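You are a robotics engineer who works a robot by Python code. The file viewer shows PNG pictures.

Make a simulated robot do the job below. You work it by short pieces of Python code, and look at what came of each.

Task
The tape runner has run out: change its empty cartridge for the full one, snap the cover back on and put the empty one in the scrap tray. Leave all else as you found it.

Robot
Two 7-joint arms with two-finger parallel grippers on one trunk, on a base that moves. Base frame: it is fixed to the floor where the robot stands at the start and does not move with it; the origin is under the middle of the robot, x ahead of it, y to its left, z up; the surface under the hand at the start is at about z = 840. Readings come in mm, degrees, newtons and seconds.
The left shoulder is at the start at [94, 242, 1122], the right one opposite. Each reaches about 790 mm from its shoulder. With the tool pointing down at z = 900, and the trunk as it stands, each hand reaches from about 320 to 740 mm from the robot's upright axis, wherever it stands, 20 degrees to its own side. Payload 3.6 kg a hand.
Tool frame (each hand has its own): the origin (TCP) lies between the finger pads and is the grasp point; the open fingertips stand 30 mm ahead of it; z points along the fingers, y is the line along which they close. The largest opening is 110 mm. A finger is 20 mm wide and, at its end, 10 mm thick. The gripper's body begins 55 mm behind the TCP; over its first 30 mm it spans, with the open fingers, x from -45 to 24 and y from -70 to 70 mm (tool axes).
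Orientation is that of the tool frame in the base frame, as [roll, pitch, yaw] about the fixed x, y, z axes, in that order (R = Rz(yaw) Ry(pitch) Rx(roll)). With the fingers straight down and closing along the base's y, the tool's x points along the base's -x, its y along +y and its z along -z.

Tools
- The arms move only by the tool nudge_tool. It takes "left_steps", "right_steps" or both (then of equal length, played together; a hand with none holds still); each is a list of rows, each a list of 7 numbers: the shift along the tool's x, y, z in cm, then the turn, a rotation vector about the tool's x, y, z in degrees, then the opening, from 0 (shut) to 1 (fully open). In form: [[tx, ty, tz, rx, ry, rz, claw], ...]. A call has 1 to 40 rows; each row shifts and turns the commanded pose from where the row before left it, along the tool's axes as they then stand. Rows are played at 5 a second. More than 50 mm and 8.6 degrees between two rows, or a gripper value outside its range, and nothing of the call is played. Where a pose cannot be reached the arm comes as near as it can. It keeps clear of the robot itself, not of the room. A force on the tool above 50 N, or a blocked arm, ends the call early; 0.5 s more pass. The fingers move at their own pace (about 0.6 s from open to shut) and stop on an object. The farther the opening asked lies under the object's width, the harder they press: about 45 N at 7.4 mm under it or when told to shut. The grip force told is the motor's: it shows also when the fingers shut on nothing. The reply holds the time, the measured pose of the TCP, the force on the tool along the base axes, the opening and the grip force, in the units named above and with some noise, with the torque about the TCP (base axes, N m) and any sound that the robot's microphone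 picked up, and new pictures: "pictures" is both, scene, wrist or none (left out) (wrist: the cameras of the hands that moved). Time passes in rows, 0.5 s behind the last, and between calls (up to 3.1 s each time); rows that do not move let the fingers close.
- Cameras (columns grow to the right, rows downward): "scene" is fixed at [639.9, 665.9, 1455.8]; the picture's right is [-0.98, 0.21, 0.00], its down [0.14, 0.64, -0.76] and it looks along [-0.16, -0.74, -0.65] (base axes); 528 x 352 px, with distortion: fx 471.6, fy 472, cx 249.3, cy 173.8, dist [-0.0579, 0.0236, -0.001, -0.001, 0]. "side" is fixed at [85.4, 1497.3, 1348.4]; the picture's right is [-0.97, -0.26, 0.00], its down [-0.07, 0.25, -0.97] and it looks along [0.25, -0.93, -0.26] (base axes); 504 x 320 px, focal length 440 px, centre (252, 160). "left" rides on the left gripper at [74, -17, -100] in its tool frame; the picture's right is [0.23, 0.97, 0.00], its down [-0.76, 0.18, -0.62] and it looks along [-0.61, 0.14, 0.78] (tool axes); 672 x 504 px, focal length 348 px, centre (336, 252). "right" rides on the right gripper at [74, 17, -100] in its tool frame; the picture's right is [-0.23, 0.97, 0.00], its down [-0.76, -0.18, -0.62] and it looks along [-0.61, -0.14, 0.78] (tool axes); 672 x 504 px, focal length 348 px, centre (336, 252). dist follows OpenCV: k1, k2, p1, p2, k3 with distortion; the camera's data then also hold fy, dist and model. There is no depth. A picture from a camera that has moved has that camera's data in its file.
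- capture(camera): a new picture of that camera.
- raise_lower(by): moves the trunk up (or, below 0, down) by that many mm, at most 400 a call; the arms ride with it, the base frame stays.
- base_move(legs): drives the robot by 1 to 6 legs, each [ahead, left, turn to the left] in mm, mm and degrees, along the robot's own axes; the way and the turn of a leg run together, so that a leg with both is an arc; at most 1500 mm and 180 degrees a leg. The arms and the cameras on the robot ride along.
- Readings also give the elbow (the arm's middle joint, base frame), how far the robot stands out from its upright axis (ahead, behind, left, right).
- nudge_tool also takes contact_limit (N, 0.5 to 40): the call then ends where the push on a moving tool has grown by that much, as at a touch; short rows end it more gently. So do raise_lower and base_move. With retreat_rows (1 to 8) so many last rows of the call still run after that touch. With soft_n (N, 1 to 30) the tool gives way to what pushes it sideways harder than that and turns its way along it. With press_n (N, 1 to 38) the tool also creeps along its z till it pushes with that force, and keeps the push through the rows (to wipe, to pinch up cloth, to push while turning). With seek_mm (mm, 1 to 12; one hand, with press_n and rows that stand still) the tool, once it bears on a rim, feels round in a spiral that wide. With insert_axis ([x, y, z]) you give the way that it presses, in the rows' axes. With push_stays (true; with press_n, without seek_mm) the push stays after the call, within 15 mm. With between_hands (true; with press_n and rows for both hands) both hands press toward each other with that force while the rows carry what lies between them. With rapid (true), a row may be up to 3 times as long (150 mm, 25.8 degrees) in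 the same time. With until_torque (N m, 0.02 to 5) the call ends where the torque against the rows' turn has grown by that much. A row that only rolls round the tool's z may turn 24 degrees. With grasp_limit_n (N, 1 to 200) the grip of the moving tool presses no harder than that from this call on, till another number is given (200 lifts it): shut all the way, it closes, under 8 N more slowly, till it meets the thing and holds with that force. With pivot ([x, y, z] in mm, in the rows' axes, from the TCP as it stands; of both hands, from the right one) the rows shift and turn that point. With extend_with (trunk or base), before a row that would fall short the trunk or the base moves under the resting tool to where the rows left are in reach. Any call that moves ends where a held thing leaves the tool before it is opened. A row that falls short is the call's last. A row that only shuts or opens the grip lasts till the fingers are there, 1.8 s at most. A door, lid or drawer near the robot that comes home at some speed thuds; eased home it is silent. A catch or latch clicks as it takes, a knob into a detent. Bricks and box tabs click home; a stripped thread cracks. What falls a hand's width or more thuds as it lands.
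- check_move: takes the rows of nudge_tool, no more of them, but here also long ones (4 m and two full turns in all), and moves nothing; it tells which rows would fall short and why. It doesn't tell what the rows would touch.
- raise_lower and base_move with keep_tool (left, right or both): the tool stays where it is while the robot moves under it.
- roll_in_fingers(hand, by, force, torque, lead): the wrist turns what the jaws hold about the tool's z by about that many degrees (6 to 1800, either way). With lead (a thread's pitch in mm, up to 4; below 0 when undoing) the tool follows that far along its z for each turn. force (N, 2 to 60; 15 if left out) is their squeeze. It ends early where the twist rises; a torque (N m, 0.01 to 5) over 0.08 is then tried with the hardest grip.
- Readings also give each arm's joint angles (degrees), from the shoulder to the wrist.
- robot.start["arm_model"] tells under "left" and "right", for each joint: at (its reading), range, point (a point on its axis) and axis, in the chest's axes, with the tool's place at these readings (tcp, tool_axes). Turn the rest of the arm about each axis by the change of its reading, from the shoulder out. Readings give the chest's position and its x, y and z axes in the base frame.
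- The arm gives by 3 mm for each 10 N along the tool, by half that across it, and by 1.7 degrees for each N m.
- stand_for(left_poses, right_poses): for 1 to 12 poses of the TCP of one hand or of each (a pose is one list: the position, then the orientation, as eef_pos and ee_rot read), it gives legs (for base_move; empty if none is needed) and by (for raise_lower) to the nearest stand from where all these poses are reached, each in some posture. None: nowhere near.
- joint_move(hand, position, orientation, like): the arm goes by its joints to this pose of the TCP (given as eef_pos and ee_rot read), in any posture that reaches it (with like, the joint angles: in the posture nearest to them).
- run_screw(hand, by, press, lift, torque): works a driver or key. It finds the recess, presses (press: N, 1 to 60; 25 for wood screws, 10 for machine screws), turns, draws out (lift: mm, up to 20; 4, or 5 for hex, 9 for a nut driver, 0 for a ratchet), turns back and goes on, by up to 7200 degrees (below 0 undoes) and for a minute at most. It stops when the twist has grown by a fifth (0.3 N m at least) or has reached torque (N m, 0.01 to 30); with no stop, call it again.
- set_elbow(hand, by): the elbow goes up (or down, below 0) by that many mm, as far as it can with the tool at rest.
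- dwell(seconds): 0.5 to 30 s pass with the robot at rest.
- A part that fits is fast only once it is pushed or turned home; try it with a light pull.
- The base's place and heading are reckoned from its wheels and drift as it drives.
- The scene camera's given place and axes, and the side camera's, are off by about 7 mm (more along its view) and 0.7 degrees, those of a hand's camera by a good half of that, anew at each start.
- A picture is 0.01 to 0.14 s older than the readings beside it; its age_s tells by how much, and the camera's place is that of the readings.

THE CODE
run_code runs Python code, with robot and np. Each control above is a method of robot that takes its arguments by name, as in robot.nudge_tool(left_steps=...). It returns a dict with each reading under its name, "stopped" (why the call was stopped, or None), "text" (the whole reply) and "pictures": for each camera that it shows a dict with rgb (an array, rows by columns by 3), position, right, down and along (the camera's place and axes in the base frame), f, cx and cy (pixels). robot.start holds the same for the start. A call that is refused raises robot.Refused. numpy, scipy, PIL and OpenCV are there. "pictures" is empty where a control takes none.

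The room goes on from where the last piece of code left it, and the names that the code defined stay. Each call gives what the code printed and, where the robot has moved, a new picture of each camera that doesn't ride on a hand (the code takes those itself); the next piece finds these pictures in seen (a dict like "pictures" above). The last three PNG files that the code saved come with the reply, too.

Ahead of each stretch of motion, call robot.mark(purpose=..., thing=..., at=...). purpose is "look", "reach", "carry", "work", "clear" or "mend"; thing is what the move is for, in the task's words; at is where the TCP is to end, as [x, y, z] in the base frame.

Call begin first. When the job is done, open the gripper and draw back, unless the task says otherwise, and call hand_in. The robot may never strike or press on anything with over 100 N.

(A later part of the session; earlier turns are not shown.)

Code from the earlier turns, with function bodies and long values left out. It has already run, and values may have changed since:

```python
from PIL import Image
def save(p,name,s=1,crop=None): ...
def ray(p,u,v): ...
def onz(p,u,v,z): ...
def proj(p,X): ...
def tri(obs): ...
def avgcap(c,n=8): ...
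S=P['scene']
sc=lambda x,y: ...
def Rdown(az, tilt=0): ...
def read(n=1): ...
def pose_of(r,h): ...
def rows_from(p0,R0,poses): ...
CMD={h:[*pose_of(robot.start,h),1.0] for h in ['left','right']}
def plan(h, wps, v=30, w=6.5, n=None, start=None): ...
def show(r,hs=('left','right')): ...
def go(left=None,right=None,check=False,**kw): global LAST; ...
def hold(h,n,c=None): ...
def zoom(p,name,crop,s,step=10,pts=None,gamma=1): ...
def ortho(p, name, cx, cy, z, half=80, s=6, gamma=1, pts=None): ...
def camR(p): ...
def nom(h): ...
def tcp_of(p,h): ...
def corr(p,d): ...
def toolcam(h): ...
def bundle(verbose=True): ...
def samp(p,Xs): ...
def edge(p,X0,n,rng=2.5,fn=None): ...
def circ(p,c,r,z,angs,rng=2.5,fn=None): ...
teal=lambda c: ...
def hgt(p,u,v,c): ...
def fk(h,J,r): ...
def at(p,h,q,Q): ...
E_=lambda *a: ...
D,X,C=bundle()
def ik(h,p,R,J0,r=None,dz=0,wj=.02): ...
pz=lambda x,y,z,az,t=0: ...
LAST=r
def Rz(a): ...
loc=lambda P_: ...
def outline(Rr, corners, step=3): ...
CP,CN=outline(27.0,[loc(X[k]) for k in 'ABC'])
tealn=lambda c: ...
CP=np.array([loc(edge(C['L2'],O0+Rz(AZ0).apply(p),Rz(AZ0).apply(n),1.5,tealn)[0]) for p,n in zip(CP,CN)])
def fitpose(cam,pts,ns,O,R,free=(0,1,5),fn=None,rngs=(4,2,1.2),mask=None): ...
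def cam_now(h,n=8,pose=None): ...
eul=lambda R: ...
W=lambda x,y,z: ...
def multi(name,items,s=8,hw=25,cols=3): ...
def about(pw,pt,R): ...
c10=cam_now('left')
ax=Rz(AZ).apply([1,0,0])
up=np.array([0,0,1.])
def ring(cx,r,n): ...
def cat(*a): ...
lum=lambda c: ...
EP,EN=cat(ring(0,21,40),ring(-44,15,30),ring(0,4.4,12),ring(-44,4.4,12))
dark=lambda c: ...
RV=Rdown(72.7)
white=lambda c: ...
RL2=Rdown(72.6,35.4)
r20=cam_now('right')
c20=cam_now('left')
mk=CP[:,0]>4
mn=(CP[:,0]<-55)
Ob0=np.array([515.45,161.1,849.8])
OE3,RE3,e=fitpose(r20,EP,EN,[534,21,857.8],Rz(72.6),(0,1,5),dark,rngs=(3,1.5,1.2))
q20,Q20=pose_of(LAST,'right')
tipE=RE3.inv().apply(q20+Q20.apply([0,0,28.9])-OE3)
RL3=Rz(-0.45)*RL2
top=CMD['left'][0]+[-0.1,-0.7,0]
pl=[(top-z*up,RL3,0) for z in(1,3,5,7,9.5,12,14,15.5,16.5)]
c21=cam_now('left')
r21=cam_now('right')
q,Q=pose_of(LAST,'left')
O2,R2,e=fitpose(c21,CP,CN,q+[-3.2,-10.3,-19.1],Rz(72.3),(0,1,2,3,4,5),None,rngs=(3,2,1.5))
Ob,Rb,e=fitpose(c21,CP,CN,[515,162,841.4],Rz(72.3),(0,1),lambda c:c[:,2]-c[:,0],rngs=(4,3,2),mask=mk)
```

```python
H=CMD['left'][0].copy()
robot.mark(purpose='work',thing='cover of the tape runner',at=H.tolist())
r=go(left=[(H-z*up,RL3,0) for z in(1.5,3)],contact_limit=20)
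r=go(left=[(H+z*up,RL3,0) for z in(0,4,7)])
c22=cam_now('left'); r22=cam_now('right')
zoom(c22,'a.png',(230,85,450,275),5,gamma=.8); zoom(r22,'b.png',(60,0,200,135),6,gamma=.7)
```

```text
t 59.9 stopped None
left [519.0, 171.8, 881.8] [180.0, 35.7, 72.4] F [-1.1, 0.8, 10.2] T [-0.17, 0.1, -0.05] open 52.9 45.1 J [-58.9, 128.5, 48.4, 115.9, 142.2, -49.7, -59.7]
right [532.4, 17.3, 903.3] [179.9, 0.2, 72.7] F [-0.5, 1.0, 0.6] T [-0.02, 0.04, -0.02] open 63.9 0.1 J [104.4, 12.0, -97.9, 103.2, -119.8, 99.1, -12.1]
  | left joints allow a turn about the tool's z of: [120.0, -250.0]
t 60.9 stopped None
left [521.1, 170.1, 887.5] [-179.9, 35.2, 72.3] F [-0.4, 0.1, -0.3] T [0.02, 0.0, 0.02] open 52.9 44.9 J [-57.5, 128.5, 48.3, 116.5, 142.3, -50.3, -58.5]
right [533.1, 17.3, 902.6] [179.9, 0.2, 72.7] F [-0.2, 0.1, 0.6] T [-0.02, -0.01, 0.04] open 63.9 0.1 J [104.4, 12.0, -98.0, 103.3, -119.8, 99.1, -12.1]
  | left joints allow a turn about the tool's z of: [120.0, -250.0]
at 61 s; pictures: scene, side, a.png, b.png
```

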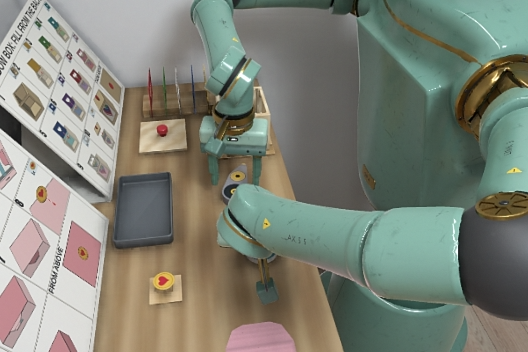

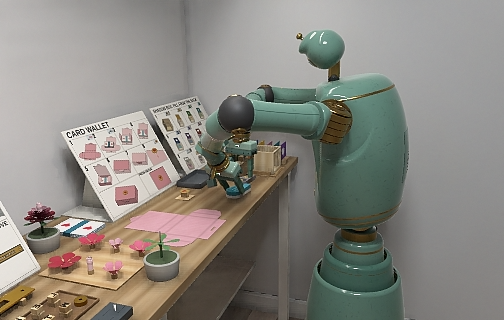

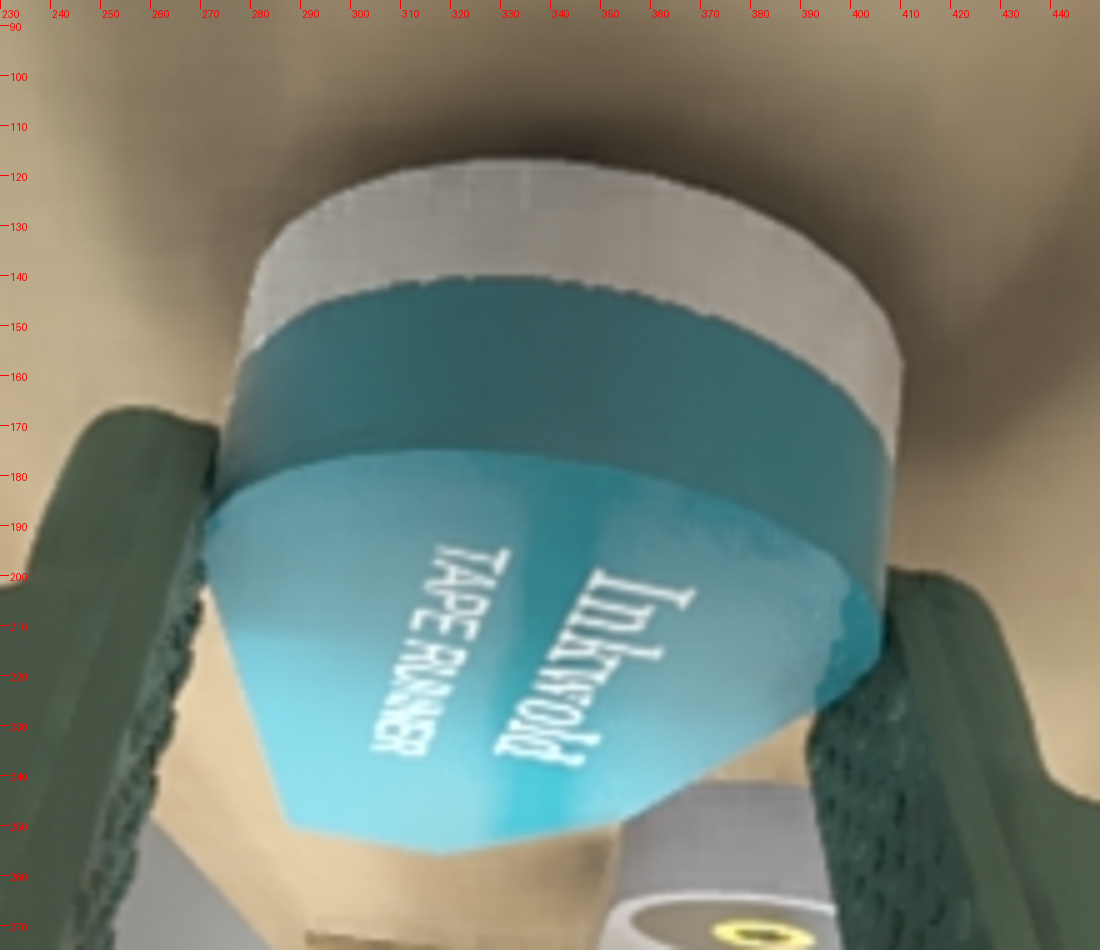

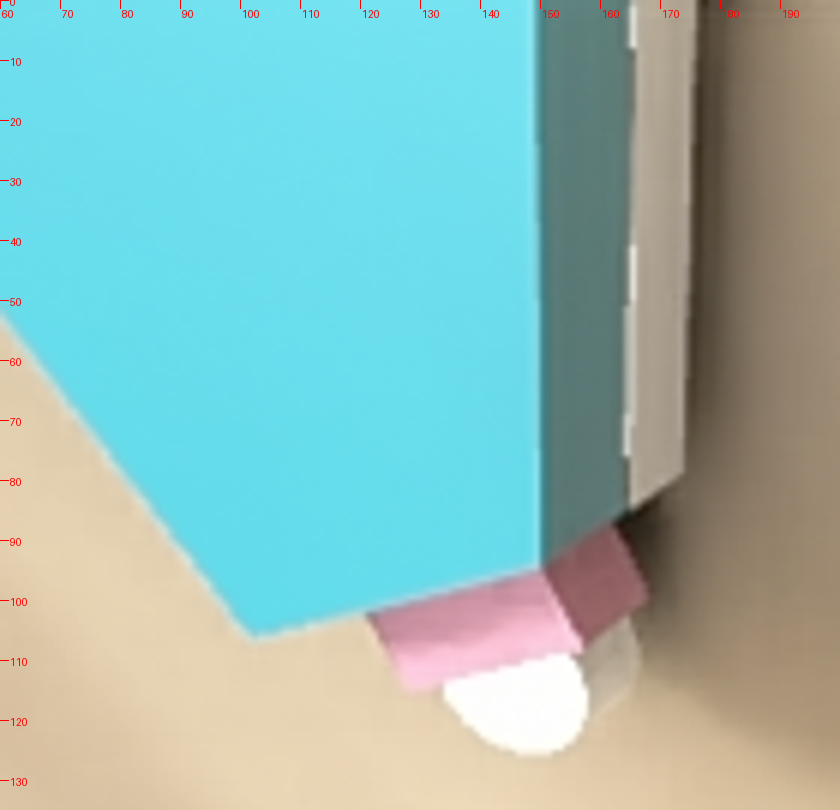

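```python
print('board foot',onz(C['S'],111,202,840),onz(C['S'],109,220,840),onz(C['S'],95,350,840))
LE=np.array([520,310,965.])
robot.mark(purpose='carry',thing='tape runner',at=H.tolist())
r=go(left=[(H+z*up,RL3,0) for z in(4,1.5,0.3)])
H2=CMD['left'][0].copy()
robot.mark(purpose='clear',thing='tape runner',at=LE.tolist())
r=go(left=[(H2,RL3,0.66)]+plan('left',[(H2+28*up+16*ax,RL3,0.72),(LE,Rdown(72.2,25),1.0)],v=28,start=(H2,RL3,.66)))
GE2=CMD['right'][0]+RE3.apply(np.array([-4.5,0,-9])-tipE)
robot.mark(purpose='reach',thing='empty cartridge',at=GE2.tolist())
r=go(right=plan('right',[(GE2,RV,.53)],n=4)+[(GE2,RV,0)]*3,grasp_limit_n=25)
RT=Rdown(85); TT=np.array([702,49,GE2[2]+2.5])
pl=plan('right',[(GE2+[8,2,28],RV,0),(GE2+[85,18,46],Rdown(80),0),(TT+30*up,RT,0)],v=26)
t=go(right=pl+[(TT,RT,0)],check=True)
if 45<r['right_opening']<51 and 'every row' in t:
    robot.mark(purpose='carry',thing='empty cartridge to the scrap tray',at=TT.tolist())
    r=go(right=pl)
r23=cam_now('right'); save(r23,'r.png',1.5); ortho(r23,'a.png',700,25,860,half=110,s=4)
```

```text
board foot [765.58 -17.94 840.  ] [768.62  29.25 840.  ] [785.2  284.51 840.  ]
t 61.8 stopped None
left [518.7, 172.2, 881.3] [179.9, 35.7, 72.4] F [1.5, -0.2, 3.0] T [-0.13, -0.01, 0.05] open 52.9 44.6 J [-58.6, 128.4, 48.2, 116.2, 141.8, -49.4, -59.4]
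right [532.9, 17.2, 902.7] [179.9, 0.2, 72.7] F [0.1, 0.1, -0.2] T [-0.01, -0.01, 0.0] open 63.9 0.1 J [104.4, 12.0, -98.0, 103.3, -119.8, 99.1, -12.1]
  | left joints allow a turn about the tool's z of: [120.0, -250.0]
t 64.7 stopped None
left [520.9, 310.6, 964.9] [-179.7, 25.2, 72.3] F [-0.2, 0.3, -0.1] T [0.01, 0.01, -0.03] open 108.0 0.0 J [-35.6, 110.0, 42.3, 114.4, 148.9, -84.4, -52.3]
right [533.0, 17.2, 902.6] [179.9, 0.2, 72.7] F [-0.1, 0.3, -1.0] T [0.02, -0.02, 0.04] open 63.9 0.1 J [104.3, 12.0, -98.0, 103.2, -119.8, 99.1, -12.1]
  | left joints allow a turn about the tool's z of: [130.0, -250.0]
t 66.8 stopped None
left [520.9, 310.6, 964.8] [-179.7, 25.2, 72.3] F [-0.8, 0.2, 0.4] T [-0.02, -0.01, -0.01] open 108.0 0.2 J [-35.7, 110.1, 42.3, 114.4, 148.8, -84.3, -52.3]
right [534.0, 15.6, 878.8] [-179.9, 0.0, 72.7] F [0.0, -0.1, 1.7] T [0.02, -0.04, 0.01] open 47.8 21.0 J [100.7, 12.1, -98.6, 102.3, -122.8, 97.9, -12.2]
  | right joints allow a turn about the tool's z of: [210.0, -160.0]
every row is in reach
t 70.2 stopped None
left [521.0, 310.5, 964.7] [-179.7, 25.2, 72.3] F [-0.1, 0.0, -1.1] T [-0.02, -0.02, 0.01] open 108.0 0.1 J [-35.7, 110.1, 42.3, 114.4, 148.8, -84.3, -52.3]
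right [700.7, 47.7, 910.6] [180.0, 0.1, 85.0] F [-0.8, -0.3, 0.2] T [-0.01, 0.01, 0.01] open 47.8 21.5 J [104.4, -8.3, -102.0, 44.4, -110.2, 100.1, -64.2]
  | right joints allow a turn about the tool's z of: [250.0, -110.0]
at 70 s; pictures: scene, side, r.png, a.png
```

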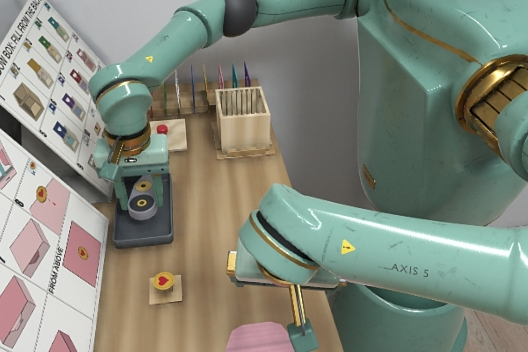

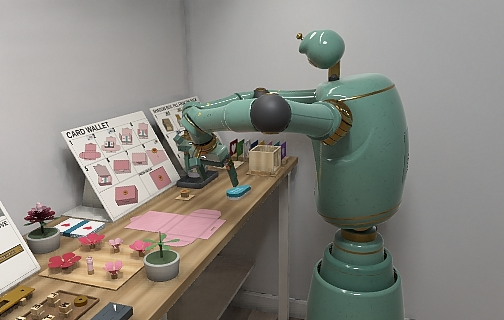

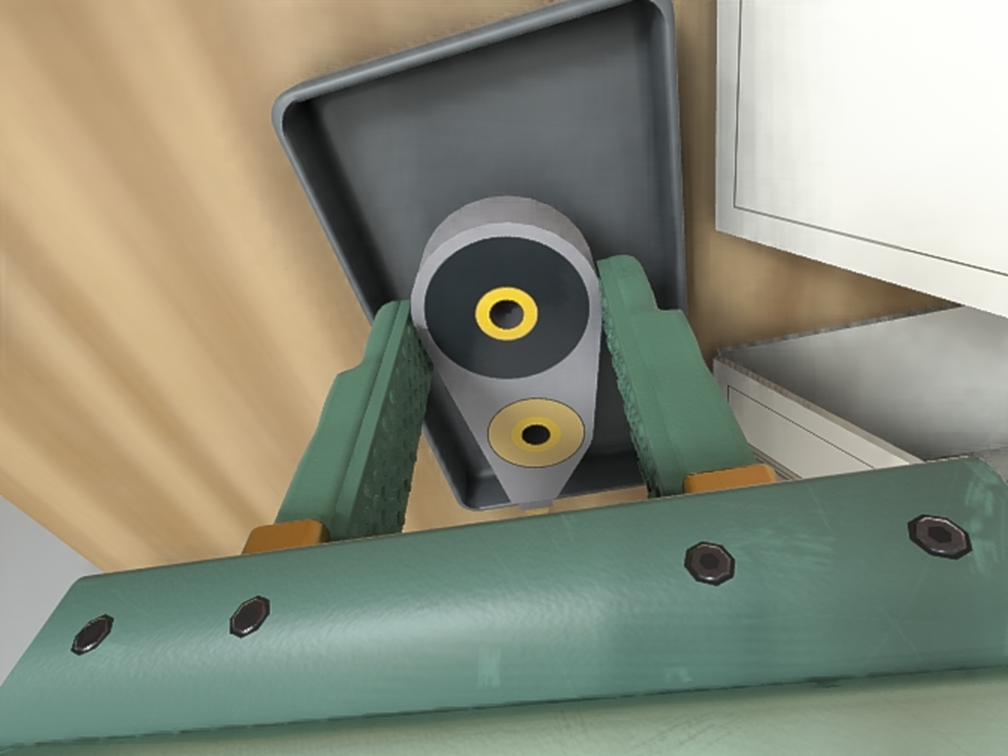

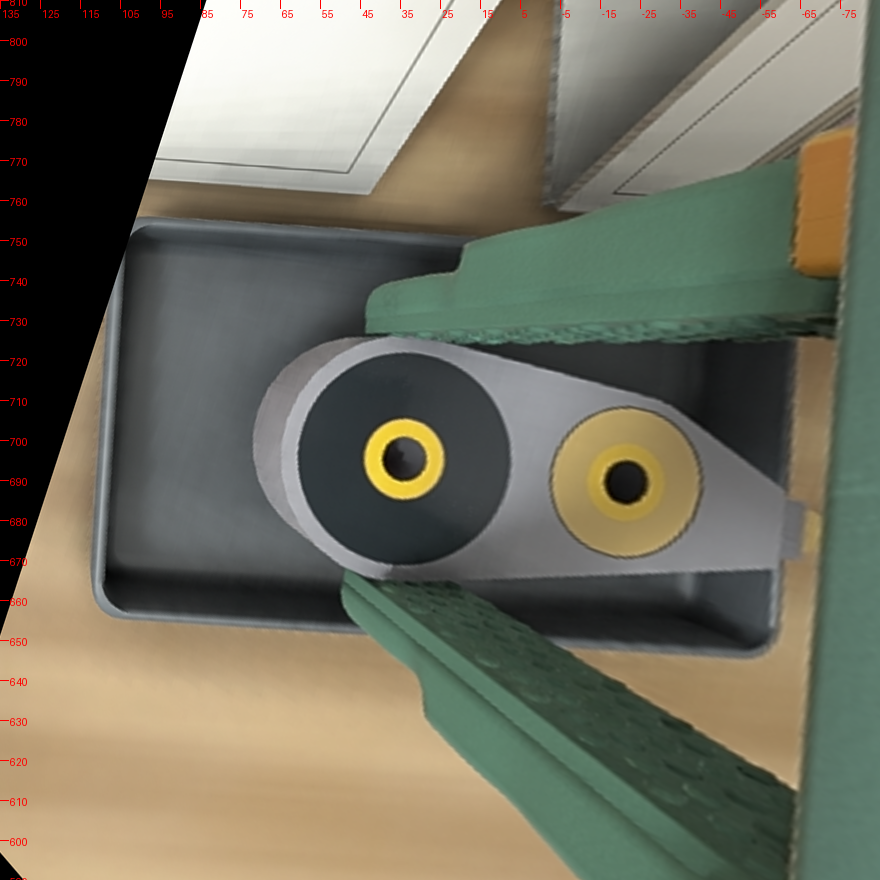

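```python
top=CMD['right'][0]+[1,1,0]
r=go(right=[(top-z*up,RT,0) for z in(4,9,14,19,23.5,27,29,30.3)],contact_limit=5)
p0=CMD['right'][0].copy(); RT2=CMD['right'][1]
RE_=np.array([590,-10,1000.])
if r['right_eef_pos'][2]<885:
    robot.mark(purpose='clear',thing='empty cartridge in the scrap tray',at=RE_.tolist())
    r=go(right=[(p0,RT2,0.54)]+plan('right',[(p0+[-2,0,35],RT2,0.54),(RE_,Rdown(85),0.9)],v=28,start=(p0,RT2,.54)))
r24=cam_now('right'); c24=cam_now('left'); S24=avgcap('scene')
save(r24,'r.png',1.3); save(c24,'l.png',1.5)
Image.fromarray(np.hstack([S['rgb'][50:352,60:340],S24['rgb'][50:352,60:340]]).astype('uint8')).resize((1400,755),Image.LANCZOS).save('a.png')
```

```text
t 72.0 stopped None
left [520.8, 310.7, 964.9] [-179.7, 25.2, 72.3] F [-0.8, 0.1, 0.1] T [-0.01, 0.04, 0.01] open 108.0 0.1 J [-35.7, 110.1, 42.3, 114.4, 148.8, -84.3, -52.3]
right [701.8, 48.5, 882.5] [-179.9, 0.0, 85.0] F [-0.3, -0.1, 1.9] T [0.0, 0.06, 0.02] open 47.8 22.0 J [101.2, -9.2, -102.7, 42.3, -110.7, 97.3, -63.9]
  | right joints allow a turn about the tool's z of: [240.0, -110.0]
t 74.9 stopped None
left [520.9, 310.7, 964.6] [-179.7, 25.2, 72.3] F [-0.2, 0.3, -0.5] T [-0.03, 0.0, 0.0] open 108.0 0.1 J [-35.4, 110.0, 42.3, 114.5, 149.0, -84.5, -52.1]
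right [590.2, -11.6, 1001.3] [179.5, 0.0, 85.1] F [0.4, 0.4, 0.2] T [0.01, 0.03, 0.01] open 98.7 0.0 J [116.1, 15.2, -94.9, 93.3, -110.8, 106.7, -41.7]
  | right joints allow a turn about the tool's z of: [240.0, -130.0]
at 75 s; pictures: scene, side, r.png, l.png, a.png
```

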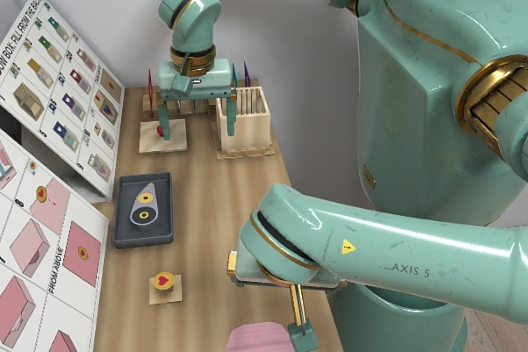

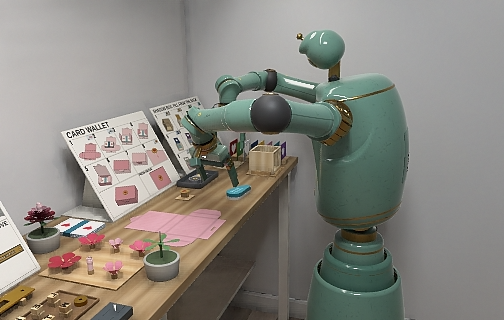

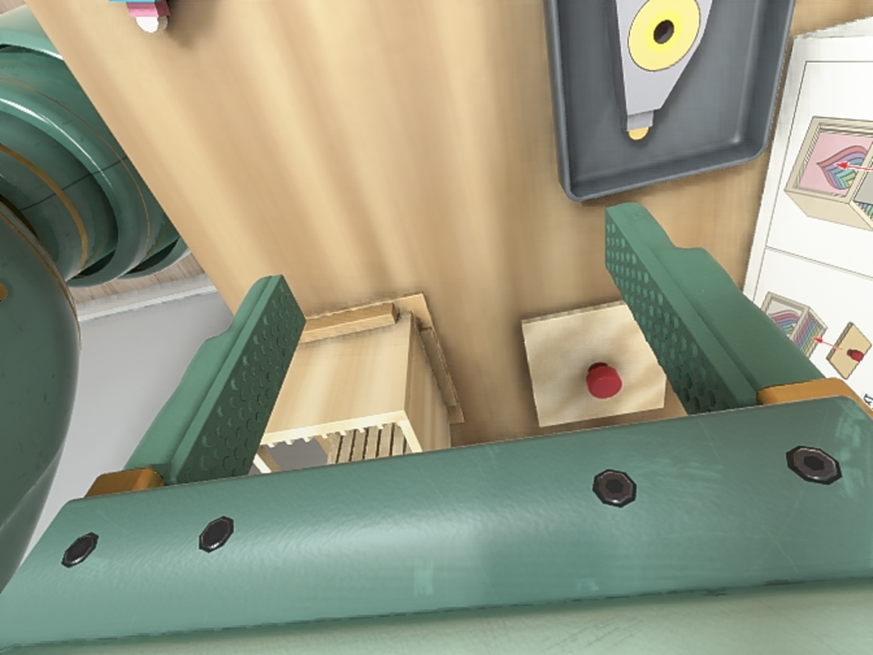

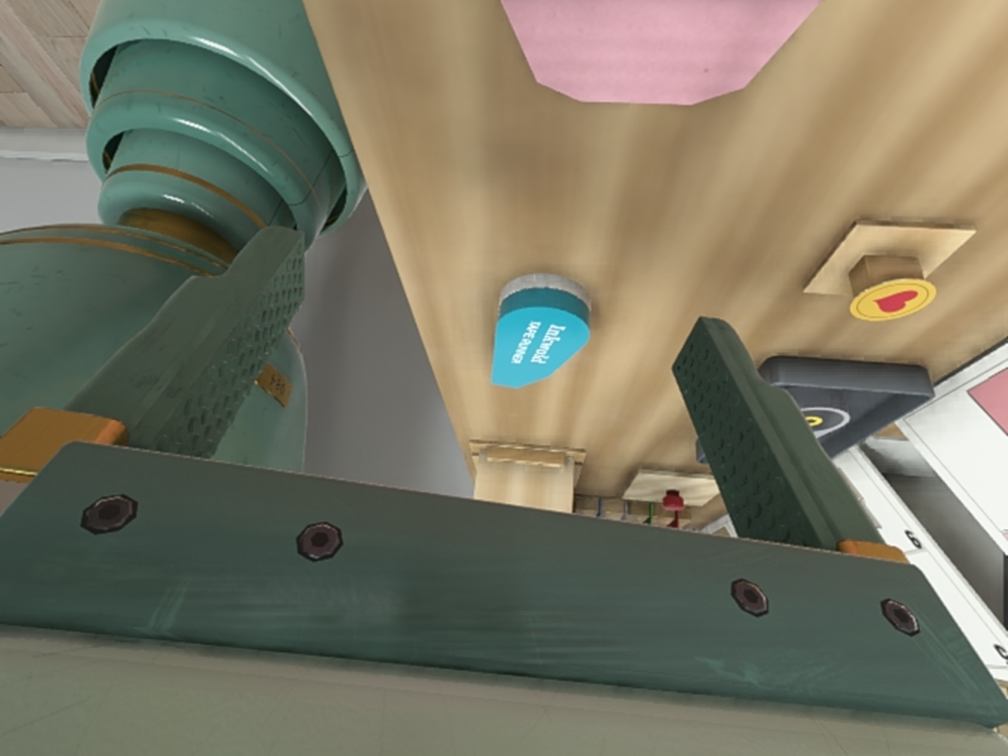

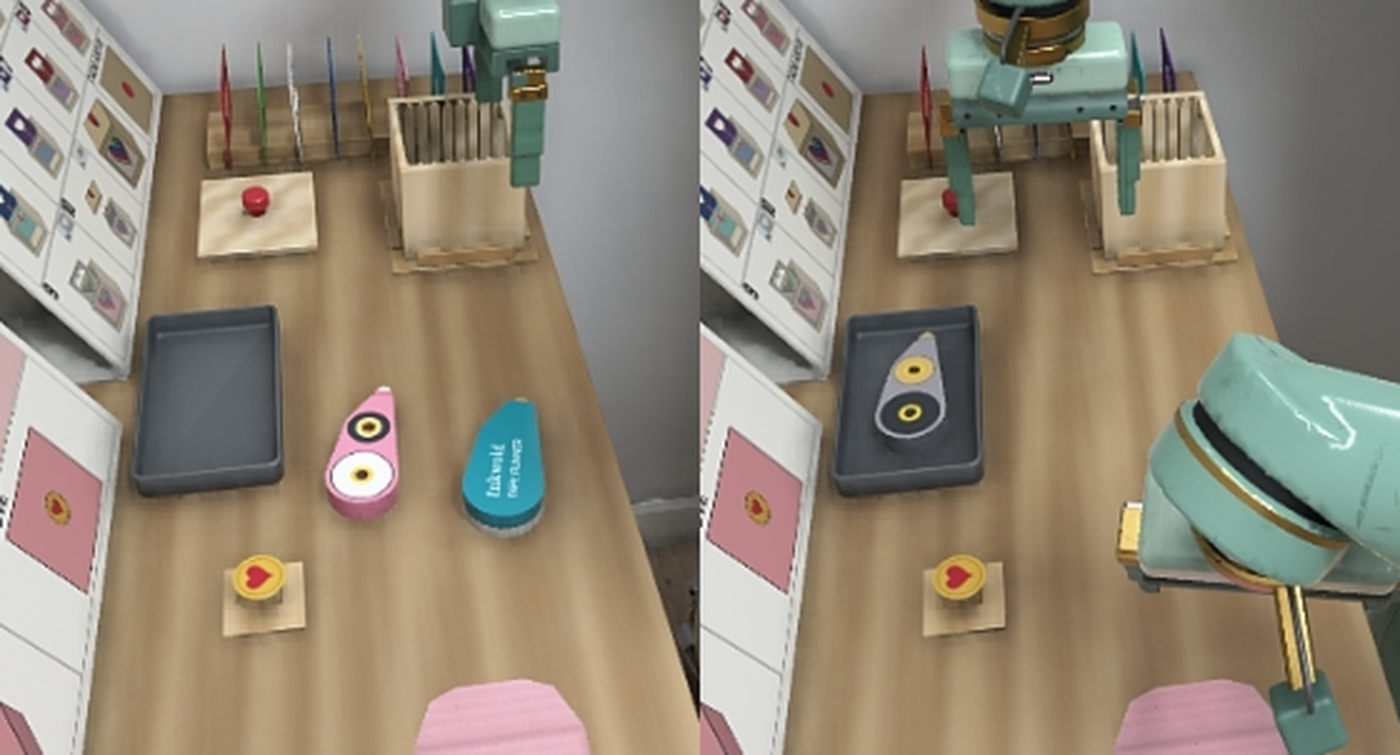

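Request:
hand_in()

```text
Handed in.
```

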